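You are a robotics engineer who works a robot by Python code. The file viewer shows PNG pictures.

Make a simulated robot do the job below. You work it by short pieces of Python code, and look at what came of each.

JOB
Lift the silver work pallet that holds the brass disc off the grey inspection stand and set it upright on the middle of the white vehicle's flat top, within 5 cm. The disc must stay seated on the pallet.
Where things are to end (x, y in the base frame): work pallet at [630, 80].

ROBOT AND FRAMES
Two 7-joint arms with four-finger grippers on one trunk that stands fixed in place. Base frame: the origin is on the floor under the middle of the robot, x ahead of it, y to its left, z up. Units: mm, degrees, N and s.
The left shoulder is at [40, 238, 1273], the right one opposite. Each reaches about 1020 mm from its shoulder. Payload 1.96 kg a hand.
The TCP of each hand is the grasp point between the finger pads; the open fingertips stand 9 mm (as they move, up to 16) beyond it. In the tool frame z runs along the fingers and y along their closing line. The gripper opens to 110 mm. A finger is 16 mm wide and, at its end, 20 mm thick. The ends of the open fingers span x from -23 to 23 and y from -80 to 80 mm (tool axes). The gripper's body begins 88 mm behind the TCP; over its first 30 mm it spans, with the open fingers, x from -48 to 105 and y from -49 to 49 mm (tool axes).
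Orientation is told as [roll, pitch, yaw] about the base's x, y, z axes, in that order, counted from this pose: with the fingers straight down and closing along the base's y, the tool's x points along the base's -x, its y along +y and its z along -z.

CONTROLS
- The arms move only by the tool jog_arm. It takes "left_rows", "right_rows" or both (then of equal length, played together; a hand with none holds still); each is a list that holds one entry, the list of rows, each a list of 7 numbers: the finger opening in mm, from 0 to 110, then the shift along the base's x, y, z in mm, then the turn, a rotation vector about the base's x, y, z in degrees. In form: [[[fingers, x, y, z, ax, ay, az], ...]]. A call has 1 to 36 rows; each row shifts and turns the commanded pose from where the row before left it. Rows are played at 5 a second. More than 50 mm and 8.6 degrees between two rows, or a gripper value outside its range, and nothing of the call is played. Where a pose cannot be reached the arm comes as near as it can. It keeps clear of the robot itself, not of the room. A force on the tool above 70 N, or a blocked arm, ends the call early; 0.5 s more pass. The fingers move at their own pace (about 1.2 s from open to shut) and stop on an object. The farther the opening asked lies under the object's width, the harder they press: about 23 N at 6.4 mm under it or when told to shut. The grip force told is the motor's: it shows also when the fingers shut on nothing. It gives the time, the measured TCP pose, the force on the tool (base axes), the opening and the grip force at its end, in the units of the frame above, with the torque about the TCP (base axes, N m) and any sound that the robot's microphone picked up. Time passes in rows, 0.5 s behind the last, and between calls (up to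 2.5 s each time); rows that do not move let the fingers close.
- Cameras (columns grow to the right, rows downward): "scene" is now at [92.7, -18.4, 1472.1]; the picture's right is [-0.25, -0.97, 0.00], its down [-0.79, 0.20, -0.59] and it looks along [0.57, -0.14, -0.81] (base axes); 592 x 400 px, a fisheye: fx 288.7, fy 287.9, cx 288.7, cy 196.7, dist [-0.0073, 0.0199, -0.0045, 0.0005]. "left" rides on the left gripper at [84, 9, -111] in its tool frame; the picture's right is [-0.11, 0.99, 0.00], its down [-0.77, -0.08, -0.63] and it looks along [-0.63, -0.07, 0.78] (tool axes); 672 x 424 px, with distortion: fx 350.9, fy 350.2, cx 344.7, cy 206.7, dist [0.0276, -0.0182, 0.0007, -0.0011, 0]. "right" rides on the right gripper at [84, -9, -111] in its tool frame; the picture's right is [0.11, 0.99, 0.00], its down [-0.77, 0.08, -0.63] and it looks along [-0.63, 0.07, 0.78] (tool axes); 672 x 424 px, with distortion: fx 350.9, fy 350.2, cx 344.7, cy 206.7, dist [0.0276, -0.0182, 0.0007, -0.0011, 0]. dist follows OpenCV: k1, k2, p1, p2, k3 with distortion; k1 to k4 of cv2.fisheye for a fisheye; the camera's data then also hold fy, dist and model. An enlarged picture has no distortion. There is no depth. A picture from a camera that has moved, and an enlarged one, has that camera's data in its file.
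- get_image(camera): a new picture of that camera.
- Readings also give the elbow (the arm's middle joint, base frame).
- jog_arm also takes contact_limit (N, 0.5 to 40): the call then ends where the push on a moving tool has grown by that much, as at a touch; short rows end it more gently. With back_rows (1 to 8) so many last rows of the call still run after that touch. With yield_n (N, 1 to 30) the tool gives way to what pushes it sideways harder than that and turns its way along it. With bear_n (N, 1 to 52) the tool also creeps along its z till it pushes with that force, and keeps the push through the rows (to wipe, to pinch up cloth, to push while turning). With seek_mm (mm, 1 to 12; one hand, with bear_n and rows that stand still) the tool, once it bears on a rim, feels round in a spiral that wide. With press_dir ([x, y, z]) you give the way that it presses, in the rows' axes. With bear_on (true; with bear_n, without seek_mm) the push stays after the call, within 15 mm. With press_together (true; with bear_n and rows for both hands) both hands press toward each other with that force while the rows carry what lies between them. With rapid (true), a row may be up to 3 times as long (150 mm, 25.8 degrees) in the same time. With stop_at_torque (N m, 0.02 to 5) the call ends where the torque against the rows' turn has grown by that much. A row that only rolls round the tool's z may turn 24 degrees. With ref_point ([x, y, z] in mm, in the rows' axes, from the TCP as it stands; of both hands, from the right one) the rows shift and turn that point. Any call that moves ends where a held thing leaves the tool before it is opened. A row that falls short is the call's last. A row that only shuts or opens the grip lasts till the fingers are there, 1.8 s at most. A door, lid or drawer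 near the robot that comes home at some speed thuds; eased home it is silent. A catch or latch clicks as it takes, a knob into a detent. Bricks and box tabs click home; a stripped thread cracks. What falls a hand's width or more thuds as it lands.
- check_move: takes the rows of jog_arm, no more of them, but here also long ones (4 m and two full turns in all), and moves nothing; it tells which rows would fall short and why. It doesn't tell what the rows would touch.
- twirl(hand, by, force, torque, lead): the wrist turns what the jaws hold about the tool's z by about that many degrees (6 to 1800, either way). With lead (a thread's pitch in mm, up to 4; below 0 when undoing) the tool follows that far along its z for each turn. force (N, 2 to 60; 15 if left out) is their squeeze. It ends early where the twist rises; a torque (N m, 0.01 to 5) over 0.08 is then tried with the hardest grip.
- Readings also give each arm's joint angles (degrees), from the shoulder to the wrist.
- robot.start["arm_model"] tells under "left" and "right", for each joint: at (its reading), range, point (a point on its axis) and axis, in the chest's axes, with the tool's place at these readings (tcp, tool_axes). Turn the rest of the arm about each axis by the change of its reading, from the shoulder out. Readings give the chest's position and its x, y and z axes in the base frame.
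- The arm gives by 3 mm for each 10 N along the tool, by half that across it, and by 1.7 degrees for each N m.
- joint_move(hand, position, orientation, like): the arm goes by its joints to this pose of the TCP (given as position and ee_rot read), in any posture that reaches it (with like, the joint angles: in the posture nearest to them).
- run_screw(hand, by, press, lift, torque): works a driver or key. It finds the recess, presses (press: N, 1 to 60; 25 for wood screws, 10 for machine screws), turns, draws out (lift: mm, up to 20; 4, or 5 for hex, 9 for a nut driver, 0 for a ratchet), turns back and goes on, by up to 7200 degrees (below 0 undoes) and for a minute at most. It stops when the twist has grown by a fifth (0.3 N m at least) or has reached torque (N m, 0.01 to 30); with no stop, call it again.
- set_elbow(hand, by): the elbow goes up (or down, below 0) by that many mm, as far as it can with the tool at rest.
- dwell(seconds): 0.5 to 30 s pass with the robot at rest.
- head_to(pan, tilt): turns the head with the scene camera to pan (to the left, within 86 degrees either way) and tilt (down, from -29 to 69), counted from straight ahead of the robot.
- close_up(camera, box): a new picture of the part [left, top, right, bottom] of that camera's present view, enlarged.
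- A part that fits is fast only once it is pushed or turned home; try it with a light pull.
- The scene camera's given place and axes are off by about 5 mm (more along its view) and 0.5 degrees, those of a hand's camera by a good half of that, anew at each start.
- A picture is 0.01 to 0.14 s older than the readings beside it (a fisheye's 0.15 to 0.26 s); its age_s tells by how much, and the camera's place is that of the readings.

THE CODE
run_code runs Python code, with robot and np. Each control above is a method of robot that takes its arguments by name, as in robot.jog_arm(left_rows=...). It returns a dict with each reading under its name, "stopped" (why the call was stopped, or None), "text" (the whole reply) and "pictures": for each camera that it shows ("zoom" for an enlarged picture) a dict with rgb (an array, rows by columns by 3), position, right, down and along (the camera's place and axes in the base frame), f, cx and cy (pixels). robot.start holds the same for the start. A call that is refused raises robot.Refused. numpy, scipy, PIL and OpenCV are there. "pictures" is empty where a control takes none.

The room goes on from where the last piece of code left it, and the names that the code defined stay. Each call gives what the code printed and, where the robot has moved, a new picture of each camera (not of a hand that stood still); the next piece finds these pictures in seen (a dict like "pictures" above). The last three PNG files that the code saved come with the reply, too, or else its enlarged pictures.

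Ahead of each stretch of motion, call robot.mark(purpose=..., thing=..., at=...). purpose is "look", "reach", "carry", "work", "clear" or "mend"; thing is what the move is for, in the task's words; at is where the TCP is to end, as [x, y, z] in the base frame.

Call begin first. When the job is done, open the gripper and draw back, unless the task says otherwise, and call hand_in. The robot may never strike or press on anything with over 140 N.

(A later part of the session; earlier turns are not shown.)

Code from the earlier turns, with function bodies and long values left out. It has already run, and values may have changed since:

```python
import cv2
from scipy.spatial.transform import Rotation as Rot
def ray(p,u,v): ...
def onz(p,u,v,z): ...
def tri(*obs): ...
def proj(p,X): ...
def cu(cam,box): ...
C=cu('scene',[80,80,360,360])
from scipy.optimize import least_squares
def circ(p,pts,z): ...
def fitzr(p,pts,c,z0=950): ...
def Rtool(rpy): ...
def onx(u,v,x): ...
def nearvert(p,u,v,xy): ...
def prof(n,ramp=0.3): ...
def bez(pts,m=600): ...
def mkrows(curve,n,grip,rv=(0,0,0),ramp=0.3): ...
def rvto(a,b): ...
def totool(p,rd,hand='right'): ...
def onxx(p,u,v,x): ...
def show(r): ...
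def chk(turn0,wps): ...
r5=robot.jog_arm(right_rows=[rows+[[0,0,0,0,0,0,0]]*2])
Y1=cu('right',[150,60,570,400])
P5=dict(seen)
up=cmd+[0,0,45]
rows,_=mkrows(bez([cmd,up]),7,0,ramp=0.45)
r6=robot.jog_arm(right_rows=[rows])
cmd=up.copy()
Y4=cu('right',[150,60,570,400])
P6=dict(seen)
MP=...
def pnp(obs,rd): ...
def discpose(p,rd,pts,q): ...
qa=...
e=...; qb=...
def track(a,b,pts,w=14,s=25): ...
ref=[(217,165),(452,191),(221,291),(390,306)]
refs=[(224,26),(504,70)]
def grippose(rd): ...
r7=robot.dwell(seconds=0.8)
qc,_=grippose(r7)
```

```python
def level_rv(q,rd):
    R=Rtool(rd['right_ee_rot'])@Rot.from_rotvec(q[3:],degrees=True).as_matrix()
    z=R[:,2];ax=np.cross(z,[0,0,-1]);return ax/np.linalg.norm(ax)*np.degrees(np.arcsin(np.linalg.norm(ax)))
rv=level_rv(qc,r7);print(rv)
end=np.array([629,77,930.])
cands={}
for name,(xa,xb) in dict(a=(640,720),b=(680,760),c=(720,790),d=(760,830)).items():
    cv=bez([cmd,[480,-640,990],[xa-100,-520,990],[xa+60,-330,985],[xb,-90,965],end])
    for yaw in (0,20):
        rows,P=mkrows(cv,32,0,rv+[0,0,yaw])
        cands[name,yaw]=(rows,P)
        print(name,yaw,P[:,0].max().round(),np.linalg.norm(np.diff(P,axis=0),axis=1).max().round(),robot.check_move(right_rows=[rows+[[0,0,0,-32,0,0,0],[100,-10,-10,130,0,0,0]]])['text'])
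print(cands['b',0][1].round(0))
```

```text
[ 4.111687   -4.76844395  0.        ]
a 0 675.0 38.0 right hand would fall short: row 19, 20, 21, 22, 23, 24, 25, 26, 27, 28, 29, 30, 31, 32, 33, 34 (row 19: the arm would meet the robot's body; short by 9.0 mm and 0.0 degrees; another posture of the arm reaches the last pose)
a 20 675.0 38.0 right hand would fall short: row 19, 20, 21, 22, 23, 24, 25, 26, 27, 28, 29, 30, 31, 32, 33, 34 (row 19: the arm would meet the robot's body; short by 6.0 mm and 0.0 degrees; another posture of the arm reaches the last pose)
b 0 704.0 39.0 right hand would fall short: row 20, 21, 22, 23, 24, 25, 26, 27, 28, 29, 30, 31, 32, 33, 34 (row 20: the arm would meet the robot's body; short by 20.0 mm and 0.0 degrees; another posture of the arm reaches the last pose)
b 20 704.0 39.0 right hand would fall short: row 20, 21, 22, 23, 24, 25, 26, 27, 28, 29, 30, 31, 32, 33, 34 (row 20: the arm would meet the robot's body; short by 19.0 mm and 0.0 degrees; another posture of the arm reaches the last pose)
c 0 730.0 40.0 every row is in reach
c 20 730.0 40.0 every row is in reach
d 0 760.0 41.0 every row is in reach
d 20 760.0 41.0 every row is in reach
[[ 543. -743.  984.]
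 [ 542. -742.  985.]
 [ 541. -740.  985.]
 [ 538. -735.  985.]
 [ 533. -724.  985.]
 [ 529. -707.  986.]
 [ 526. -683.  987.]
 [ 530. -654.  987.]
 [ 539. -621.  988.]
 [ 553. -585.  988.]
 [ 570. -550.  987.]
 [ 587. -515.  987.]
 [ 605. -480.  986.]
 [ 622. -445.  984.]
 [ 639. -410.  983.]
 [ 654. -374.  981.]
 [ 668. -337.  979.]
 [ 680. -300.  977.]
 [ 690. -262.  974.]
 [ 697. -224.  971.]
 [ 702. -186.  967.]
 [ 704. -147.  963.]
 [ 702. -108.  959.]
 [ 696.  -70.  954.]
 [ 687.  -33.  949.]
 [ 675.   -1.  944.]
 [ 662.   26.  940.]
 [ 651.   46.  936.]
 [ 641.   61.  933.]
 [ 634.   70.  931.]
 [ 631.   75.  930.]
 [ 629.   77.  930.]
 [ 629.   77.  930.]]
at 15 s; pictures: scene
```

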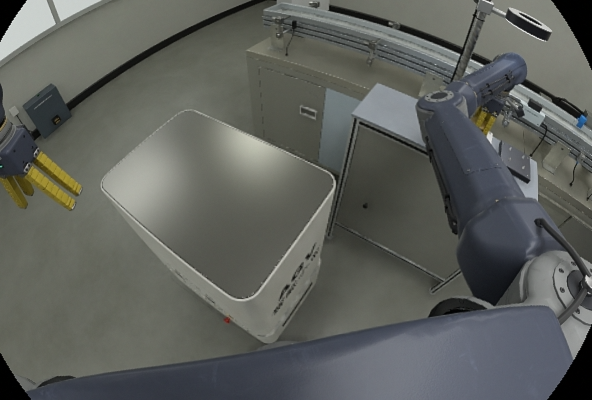

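```python
AM=robot.start['arm_model']['right'];ch=np.array([0.8,-0.4,1272.2])
def fk(q):
    R=np.eye(3);t=np.zeros(3);pts=[];axs=[]
    for i in range(7):
        p=np.array(AM['point'][i]);a=np.array(AM['axis'][i]);a=a/np.linalg.norm(a)
        pts.append(R@p+t+ch);axs.append(R@a)
        Ri=Rot.from_rotvec(a*np.radians(q[i]-AM['at'][i])).as_matrix()
        t=t+R@(p-Ri@p);R=R@Ri
    return R@np.array(AM['tcp'])+t+ch,R@np.array(AM['tool_axes']).T,np.array(pts),np.array(axs)
def sim(q,rows):
    q=np.array(q,float);p,R,_,_=fk(q);out=[]
    for r_ in rows:
        for k in range(5):
            p=p+np.array(r_[1:4])/5;R=Rot.from_rotvec(np.array(r_[4:])/5,degrees=True).as_matrix()@R
            for it in range(2):
                pc,Rc,pts,axs=fk(q)
                Jm=np.vstack([np.cross(axs,pc-pts).T/1000,axs.T])
                q+=np.degrees(np.linalg.pinv(Jm)@np.r_[(p-pc)/1000,Rot.from_matrix(R@Rc.T).as_rotvec()])
        out.append((p.copy(),q.copy(),pts.copy()))
    return out
def segd(a,b,c):
    a,b,c=map(np.array,(a[:2],b[:2],c));t=np.clip((c-a)@(b-a)/((b-a)@(b-a)),0,1);return np.linalg.norm(a+t*(b-a)-c)
for k in ('b','d'):
    print(k)
    for i,(p,q,pts) in enumerate(sim(r7['right_joint angles'],cands[k,0][0])):
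        dd=np.array([655,-687])-p[:2];u=np.abs([dd@[.735,.678],dd@[-.678,.735]])
        if i%2==1 or i in(4,6,18): print(i+1,p.round(0),q.round(0),'elbow',pts[3].round(0),'forearm-post',segd(pts[3],pts[5],(655,-687)).round(),'pallet-post',np.linalg.norm(np.maximum(u-60,0)).round())
```

```text
b
2 [ 541. -740.  985.] [ 71.  20.  71.  62.  72. 129.  15.] elbow [ 428. -421. 1153.] forearm-post 126.0 pallet-post 60.0
4 [ 533. -724.  986.] [ 71.  17.  72.  67.  69. 130.  12.] elbow [ 435. -401. 1149.] forearm-post 129.0 pallet-post 55.0
5 [ 528. -707.  986.] [ 71.  15.  73.  72.  67. 131.   9.] elbow [ 442. -381. 1147.] forearm-post 130.0 pallet-post 48.0
6 [ 526. -683.  987.] [ 72.  11.  74.  77.  65. 131.   7.] elbow [ 450. -356. 1146.] forearm-post 131.0 pallet-post 44.0
7 [ 529. -654.  988.] [ 72.   7.  74.  81.  64. 132.   6.] elbow [ 457. -326. 1145.] forearm-post 132.0 pallet-post 51.0
8 [ 539. -621.  988.] [ 72.   3.  74.  85.  63. 132.   6.] elbow [ 462. -295. 1144.] forearm-post 135.0 pallet-post 68.0
10 [ 569. -550.  988.] [ 71.  -5.  72.  88.  62. 134.  10.] elbow [ 464. -234. 1140.] forearm-post 160.0 pallet-post 99.0
12 [ 605. -480.  986.] [ 70. -11.  69.  89.  62. 135.  17.] elbow [ 459. -181. 1134.] forearm-post 208.0 pallet-post 133.0
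14 [ 638. -410.  983.] [ 69. -17.  65.  87.  64. 136.  25.] elbow [ 448. -137. 1127.] forearm-post 271.0 pallet-post 193.0
16 [ 668. -337.  979.] [ 67. -22.  60.  85.  66. 137.  34.] elbow [ 434.  -99. 1120.] forearm-post 341.0 pallet-post 265.0
18 [ 690. -263.  974.] [ 64. -27.  55.  81.  70. 136.  43.] elbow [ 417.  -65. 1113.] forearm-post 415.0 pallet-post 341.0
19 [ 697. -224.  971.] [ 63. -29.  52.  80.  72. 136.  49.] elbow [ 408.  -49. 1110.] forearm-post 452.0 pallet-post 380.0
20 [ 702. -186.  967.] [ 62. -31.  50.  78.  74. 135.  54.] elbow [ 398.  -33. 1108.] forearm-post 491.0 pallet-post 419.0
22 [ 701. -108.  959.] [ 60. -36.  45.  76.  77. 133.  64.] elbow [ 374.    0. 1103.] forearm-post 567.0 pallet-post 496.0
24 [686. -33. 949.] [ 56. -41.  41.  76.  80. 130.  73.] elbow [ 344.   35. 1099.] forearm-post 639.0 pallet-post 570.0
26 [662.  26. 940.] [ 52. -46.  37.  77.  81. 126.  79.] elbow [ 311.   66. 1096.] forearm-post 697.0 pallet-post 628.0
28 [641.  61. 934.] [ 49. -50.  35.  78.  82. 124.  83.] elbow [ 286.   87. 1096.] forearm-post 732.0 pallet-post 663.0
30 [630.  75. 931.] [ 47. -51.  34.  79.  82. 123.  84.] elbow [ 274.   95. 1096.] forearm-post 746.0 pallet-post 678.0
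32 [629.  77. 930.] [ 47. -52.  34.  79.  82. 123.  85.] elbow [ 272.   97. 1096.] forearm-post 748.0 pallet-post 680.0
d
2 [ 541. -740.  985.] [ 71.  20.  71.  62.  72. 129.  15.] elbow [ 428. -420. 1153.] forearm-post 126.0 pallet-post 60.0
4 [ 534. -723.  986.] [ 71.  17.  72.  67.  69. 130.  12.] elbow [ 436. -399. 1149.] forearm-post 128.0 pallet-post 54.0
5 [ 531. -704.  987.] [ 71.  14.  73.  71.  67. 131.  10.] elbow [ 443. -379. 1147.] forearm-post 126.0 pallet-post 44.0
6 [ 535. -679.  987.] [ 72.  11.  74.  76.  66. 132.   8.] elbow [ 450. -354. 1146.] forearm-post 122.0 pallet-post 36.0
7 [ 546. -650.  988.] [ 72.   7.  73.  78.  65. 132.   9.] elbow [ 457. -327. 1144.] forearm-post 117.0 pallet-post 41.0
8 [ 563. -618.  988.] [ 72.   4.  72.  80.  64. 133.  11.] elbow [ 461. -299. 1143.] forearm-post 115.0 pallet-post 53.0
10 [ 609. -551.  988.] [ 71.  -3.  69.  80.  65. 134.  17.] elbow [ 464. -250. 1139.] forearm-post 141.0 pallet-post 71.0
12 [ 655. -483.  986.] [ 70.  -8.  65.  77.  67. 135.  26.] elbow [ 462. -210. 1135.] forearm-post 198.0 pallet-post 119.0
14 [ 697. -412.  983.] [ 69. -12.  60.  72.  71. 135.  36.] elbow [ 457. -177. 1131.] forearm-post 269.0 pallet-post 194.0
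16 [ 731. -337.  979.] [ 68. -15.  56.  67.  75. 134.  48.] elbow [ 451. -147. 1129.] forearm-post 347.0 pallet-post 275.0
18 [ 754. -258.  974.] [ 68. -20.  52.  63.  80. 131.  59.] elbow [ 442. -115. 1129.] forearm-post 427.0 pallet-post 357.0
19 [ 759. -218.  970.] [ 67. -22.  50.  62.  81. 130.  64.] elbow [ 436.  -96. 1129.] forearm-post 467.0 pallet-post 397.0
20 [ 760. -177.  967.] [ 66. -25.  49.  61.  83. 128.  68.] elbow [ 427.  -76. 1127.] forearm-post 507.0 pallet-post 437.0
22 [747. -96. 958.] [ 64. -31.  46.  62.  84. 126.  75.] elbow [ 402.  -30. 1122.] forearm-post 583.0 pallet-post 514.0
24 [715. -23. 948.] [ 60. -39.  43.  67.  83. 125.  80.] elbow [ 364.   21. 1114.] forearm-post 651.0 pallet-post 582.0
26 [675.  32. 939.] [ 55. -46.  41.  73.  82. 123.  83.] elbow [ 321.   64. 1108.] forearm-post 703.0 pallet-post 634.0
28 [645.  63. 933.] [ 51. -51.  39.  77.  81. 121.  84.] elbow [ 288.   91. 1107.] forearm-post 734.0 pallet-post 665.0
30 [631.  75. 931.] [ 49. -53.  39.  79.  81. 120.  85.] elbow [ 273.  102. 1108.] forearm-post 746.0 pallet-post 678.0
32 [629.  77. 930.] [ 49. -53.  38.  79.  81. 119.  85.] elbow [ 271.  103. 1108.] forearm-post 748.0 pallet-post 680.0
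at 15 s; pictures: none, as the robot has not moved
```

```python
cv=bez([cmd,[475,-640,990],[600,-530,990],[850,-350,985],[830,-90,965],end])
rows,P=mkrows(cv,34,0,rv)
ck=robot.check_move(right_rows=[rows+[[0,0,0,-32,0,0,0],[100,-10,-10,130,0,0,0]]])['text'];print(ck)
dd=np.array([655,-687])-P[:,:2];u=np.abs(np.c_[dd@[.735,.678],dd@[-.678,.735]]);print('post',np.linalg.norm(np.maximum(u-60,0),axis=1).min())
if ck.startswith('every'):
    robot.mark(purpose='carry',thing='silver work pallet',at=[629,77,906])
    r8=robot.jog_arm(right_rows=[rows]);cmd=end.copy();show(r8)
    qd,_=grippose(r8)
    U1=cu('left',[100,70,260,190])
    U2=cu('scene',[160,110,280,230])
```

```text
every row is in reach
post 43.39893169822385
None
time_s: 22.4
right_position: [627.3, 76.4, 931.8]
right_ee_rot: [-0.3, -6.0, 43.0]
right_contact_force: [-1.3, 0.5, -12.9]
right_torque: [0.01, -0.01, 0.0]
right_finger_gap: 64.4
right_gripper_force: 22.4
right_joint angles: [46.4, -12.0, -31.7, 78.5, 128.2, 159.1, 107.9]
right_elbow: [370.4, -128.6, 998.4]
right joints allow a turn about the tool's z of: [50.0, -310.0]
[[224.11, 25.81, 0.93], [503.68, 69.17, 0.78], [216.78, 165.6, 0.8], [451.59, 191.44, 0.73], [220.97, 291.71, 0.65], [389.68, 305.91, 0.69]]
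[-1.6   2.3  28.64  0.12  6.45  2.25] 0.21
at 22 s; pictures: scene, right, 097_zoom.png, 098_zoom.png, 099_zoom.png
```

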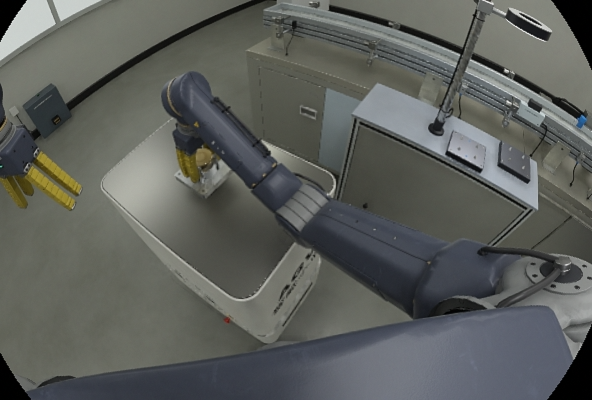

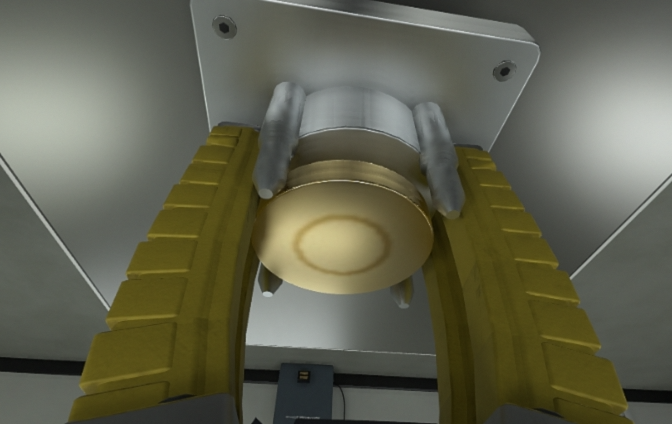

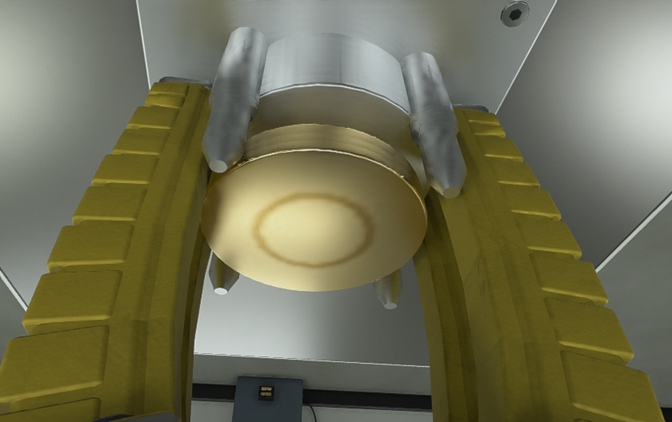

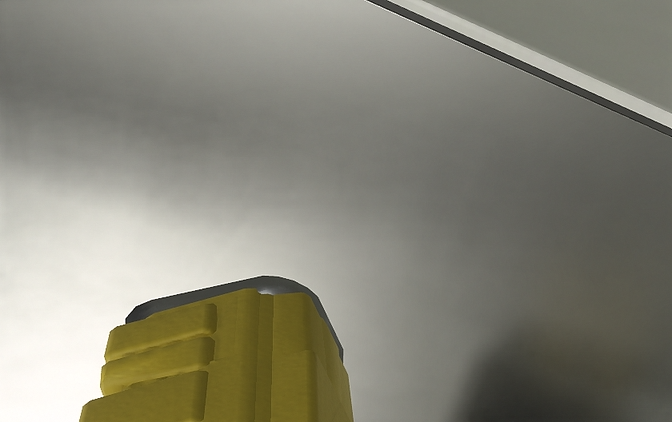

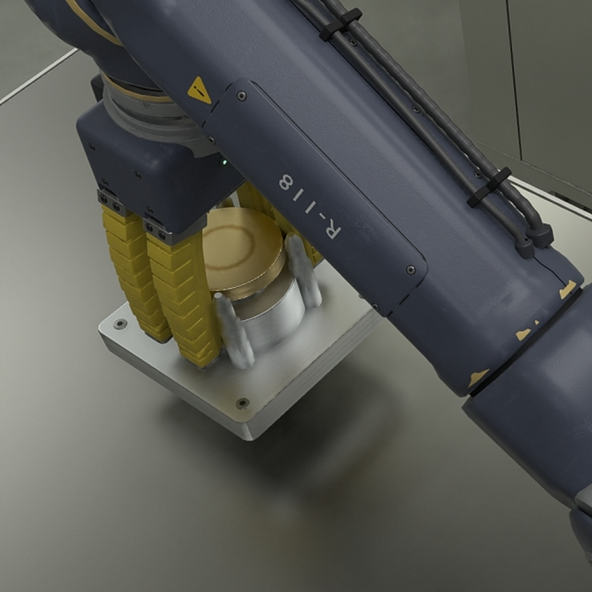

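```python
print('tilt left',level_rv(qc,r8), 'centre',np.array(r8['right_position'])+Rtool(r8['right_ee_rot'])@qc[:3])
robot.mark(purpose='carry',thing='silver work pallet',at=[629,77,905])
rows=[[0,0.4,0.1,-5,0,0,0]]*3+[[0,0,0,-3.5,0,0,0]]+[[0,0,0,-2.5,0,0,0]]*9
r9=robot.jog_arm(right_rows=[rows],contact_limit=8);show(r9)
U3=cu('scene',[160,125,260,225])
```

```text
tilt left [ 0.46828589 -0.09992888  0.        ] centre [628.34496523  79.59981832 904.21899427]
stopped in row 12 (right hand): the force on the tool changed by as much as was asked; the commanded pose now lies on the row's line, as far along as the tool got
time_s: 25.2
right_position: [630.6, 77.0, 899.0]
right_ee_rot: [-0.4, -6.1, 42.8]
right_contact_force: [-0.8, -0.7, -11.0]
right_torque: [-0.01, -0.03, 0.0]
right_finger_gap: 64.4
right_gripper_force: 22.7
right_joint angles: [43.0, -14.3, -28.0, 76.4, 128.5, 151.0, 110.0]
right_elbow: [346.6, -114.8, 982.9]
right joints allow a turn about the tool's z of: [10.0, -310.0]
stopped in row 12 (right hand): the force on the tool changed by as much as was asked; the commanded pose now lies on the row's line, as far along as the tool got
at 25 s; pictures: scene, right, 102_zoom.png
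```

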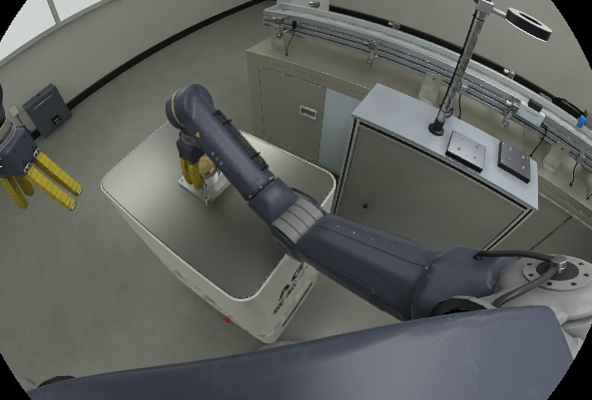

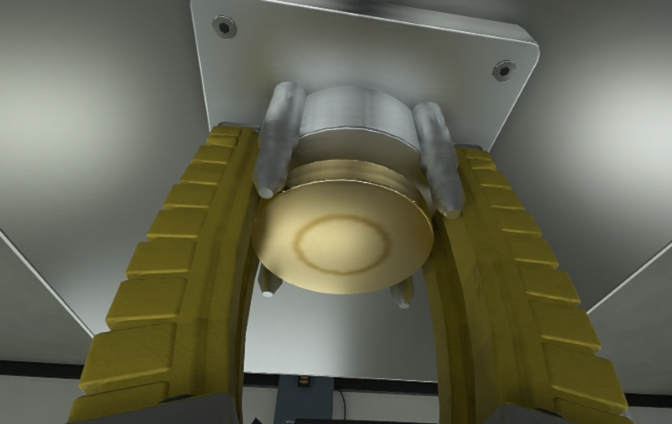

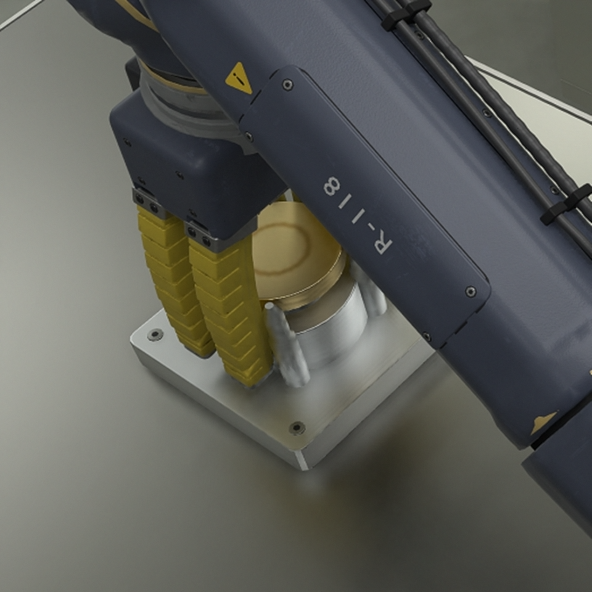

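```python
robot.mark(purpose='carry',thing='silver work pallet',at=[630,77,897])
r10=robot.jog_arm(right_rows=[[[0,0,0,-1.6,0,0,0],[0,0,0,-1.2,0,0,0]]]);show(r10)
p0=np.array(r10['right_position'])
uprows,_=mkrows(bez([p0,p0+[0,0,80],p0+[-15,-25,140]]),7,110)
print(robot.check_move(right_rows=[[[110,0,0,0,0,0,0]]+uprows])['text'])
```

```text
None
time_s: 25.8
right_position: [630.7, 77.1, 898.9]
right_ee_rot: [-0.4, -6.1, 42.8]
right_contact_force: [-1.9, -0.6, -5.4]
right_torque: [0.03, 0.03, 0.0]
right_finger_gap: 64.4
right_gripper_force: 21.8
right_joint angles: [43.0, -14.4, -27.8, 76.3, 128.5, 150.8, 110.0]
right_elbow: [346.6, -114.8, 982.9]
right joints allow a turn about the tool's z of: [10.0, -310.0]
every row is in reach
at 26 s; pictures: scene
```

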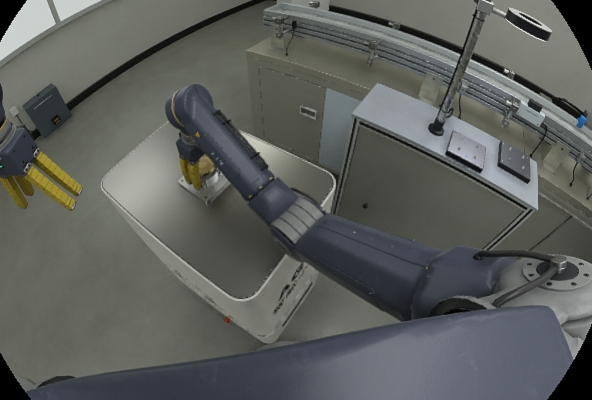

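```python
robot.mark(purpose='clear',thing='silver work pallet',at=(p0+[-15,-25,138]).round().tolist())
r11=robot.jog_arm(right_rows=[[[110,0,0,0,0,0,0]]]);show(r11)
if r11['right_finger_gap']>95:
    r12=robot.jog_arm(right_rows=[uprows]);show(r12)
F1=cu('scene',[165,135,245,215])
F2=cu('right',[230,0,490,165])
F3=cu('left',[150,160,290,270])
```

```text
None
time_s: 27.2
right_position: [630.5, 77.5, 898.9]
right_ee_rot: [-0.5, -6.2, 42.8]
right_contact_force: [-0.2, -0.1, 0.5]
right_mean force: [0.06, -0.04, -2.86]
right_torque: [-0.04, 0.01, 0.03]
right_finger_gap: 109.8
right_gripper_force: 0.1
right_joint angles: [42.8, -14.5, -27.7, 76.5, 128.2, 150.7, 110.0]
right_elbow: [351.7, -114.5, 981.1]
right joints allow a turn about the tool's z of: [10.0, -310.0]
None
time_s: 29.1
right_position: [614.9, 52.7, 1037.7]
right_ee_rot: [-0.2, -6.3, 42.8]
right_contact_force: [0.0, 0.2, 0.4]
right_torque: [0.01, 0.03, -0.03]
right_finger_gap: 109.8
right_gripper_force: 0.0
right_joint angles: [62.7, 0.6, -48.6, 86.7, 156.4, 164.2, 125.5]
right_elbow: [444.0, -219.0, 1089.5]
right joints allow a turn about the tool's z of: [40.0, -300.0]
at 29 s; pictures: scene, right, 109_zoom.png, 110_zoom.png, 111_zoom.png
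```

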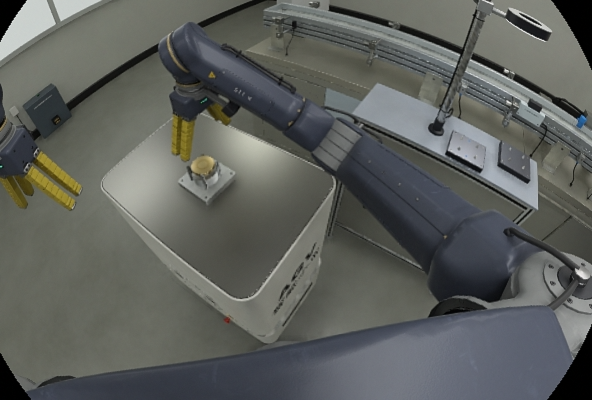

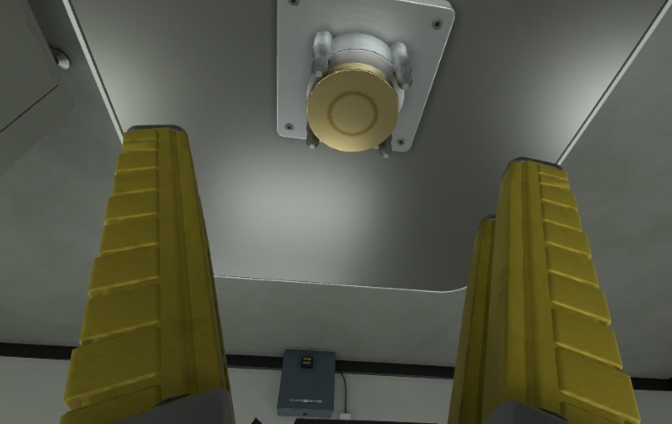

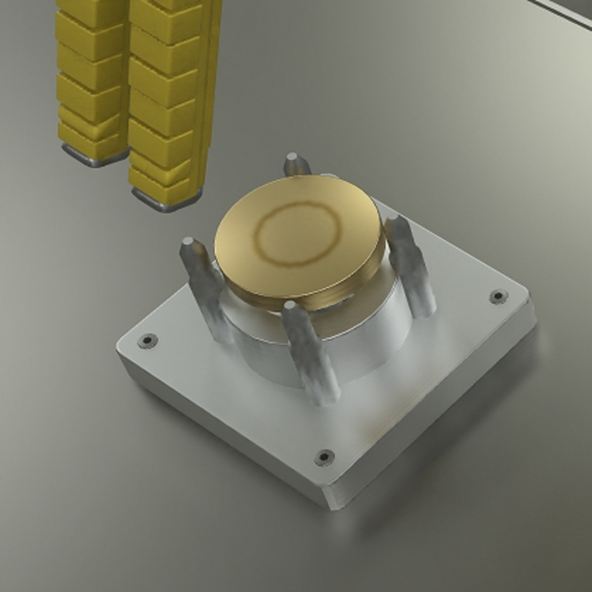

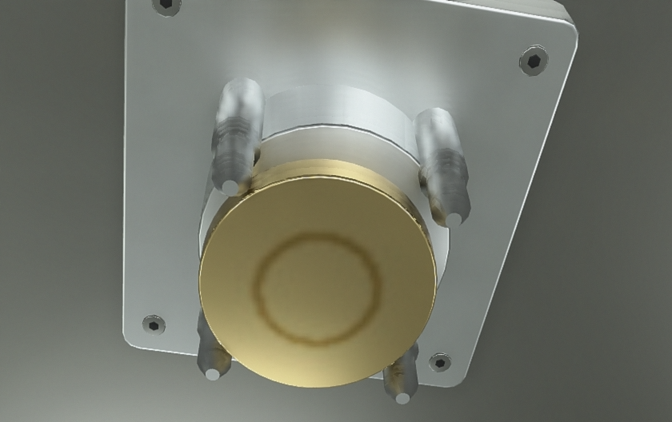

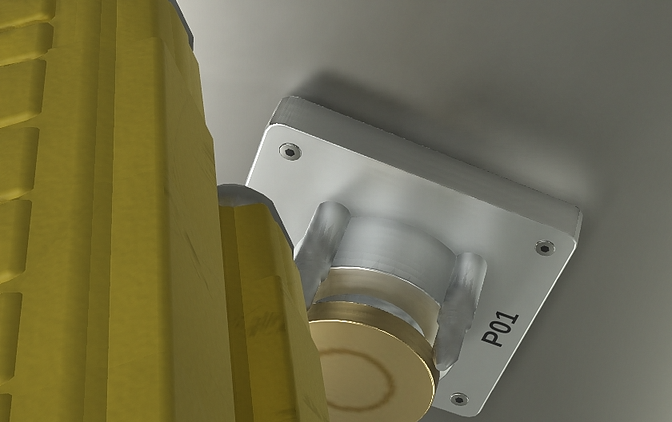

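```python
MP.update(tl=(-50.5,-50.5,0),tr=(-50.5,50.5,0))
q,e=pnp([('sl',F2,167,2),('sr',F2,534,61),('tl',F2,154,326),('tr',F2,440,363),('nl',F2,229,187),('nr',F2,454,220),('fl',F2,212,375),('fr',F2,403,398)],r12)
print('centre',(np.array(r12['right_position'])+Rtool(r12['right_ee_rot'])@q[:3]).round(1),'tilt',level_rv(q,r12).round(2),e)
print('disc on pallet',discpose(F2,r12,[(200,280),(222,220),(270,186),(325,176),(385,195),(422,232),(437,285),(418,342),(372,377),(318,387),(260,372),(215,330)],q))
cs=np.array([onz(C,u,v,854) for u,v in [(122,215),(290,92),(531,207),(386,404)]]);print('vehicle middle',cs.mean(0).round())
F4=cu('scene',[410,90,550,200])
```

```text
centre [633.5  82.  870.8] tilt [-0.04  0.19  0.  ] 0.26560611504862663
disc on pallet (array([ -0.7,  -1.3, -48.9]), np.float64(0.59))
vehicle middle [639.  87. 854.]
at 29 s; pictures: 113_zoom.png
```

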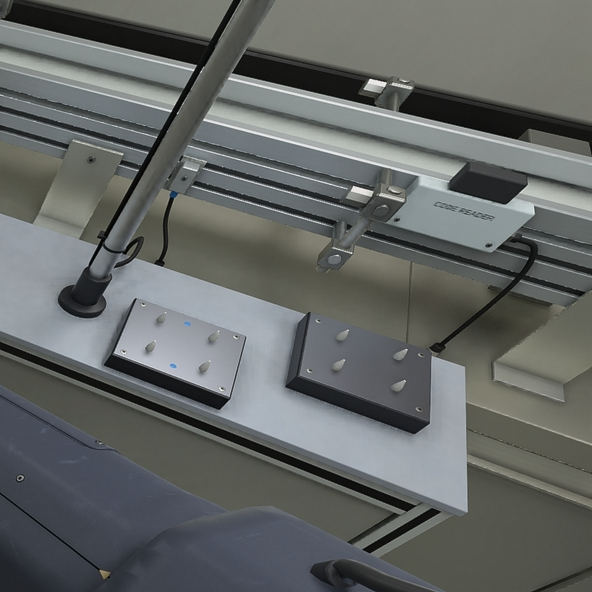

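Request:
hand_in()

```text
Handed in.
```

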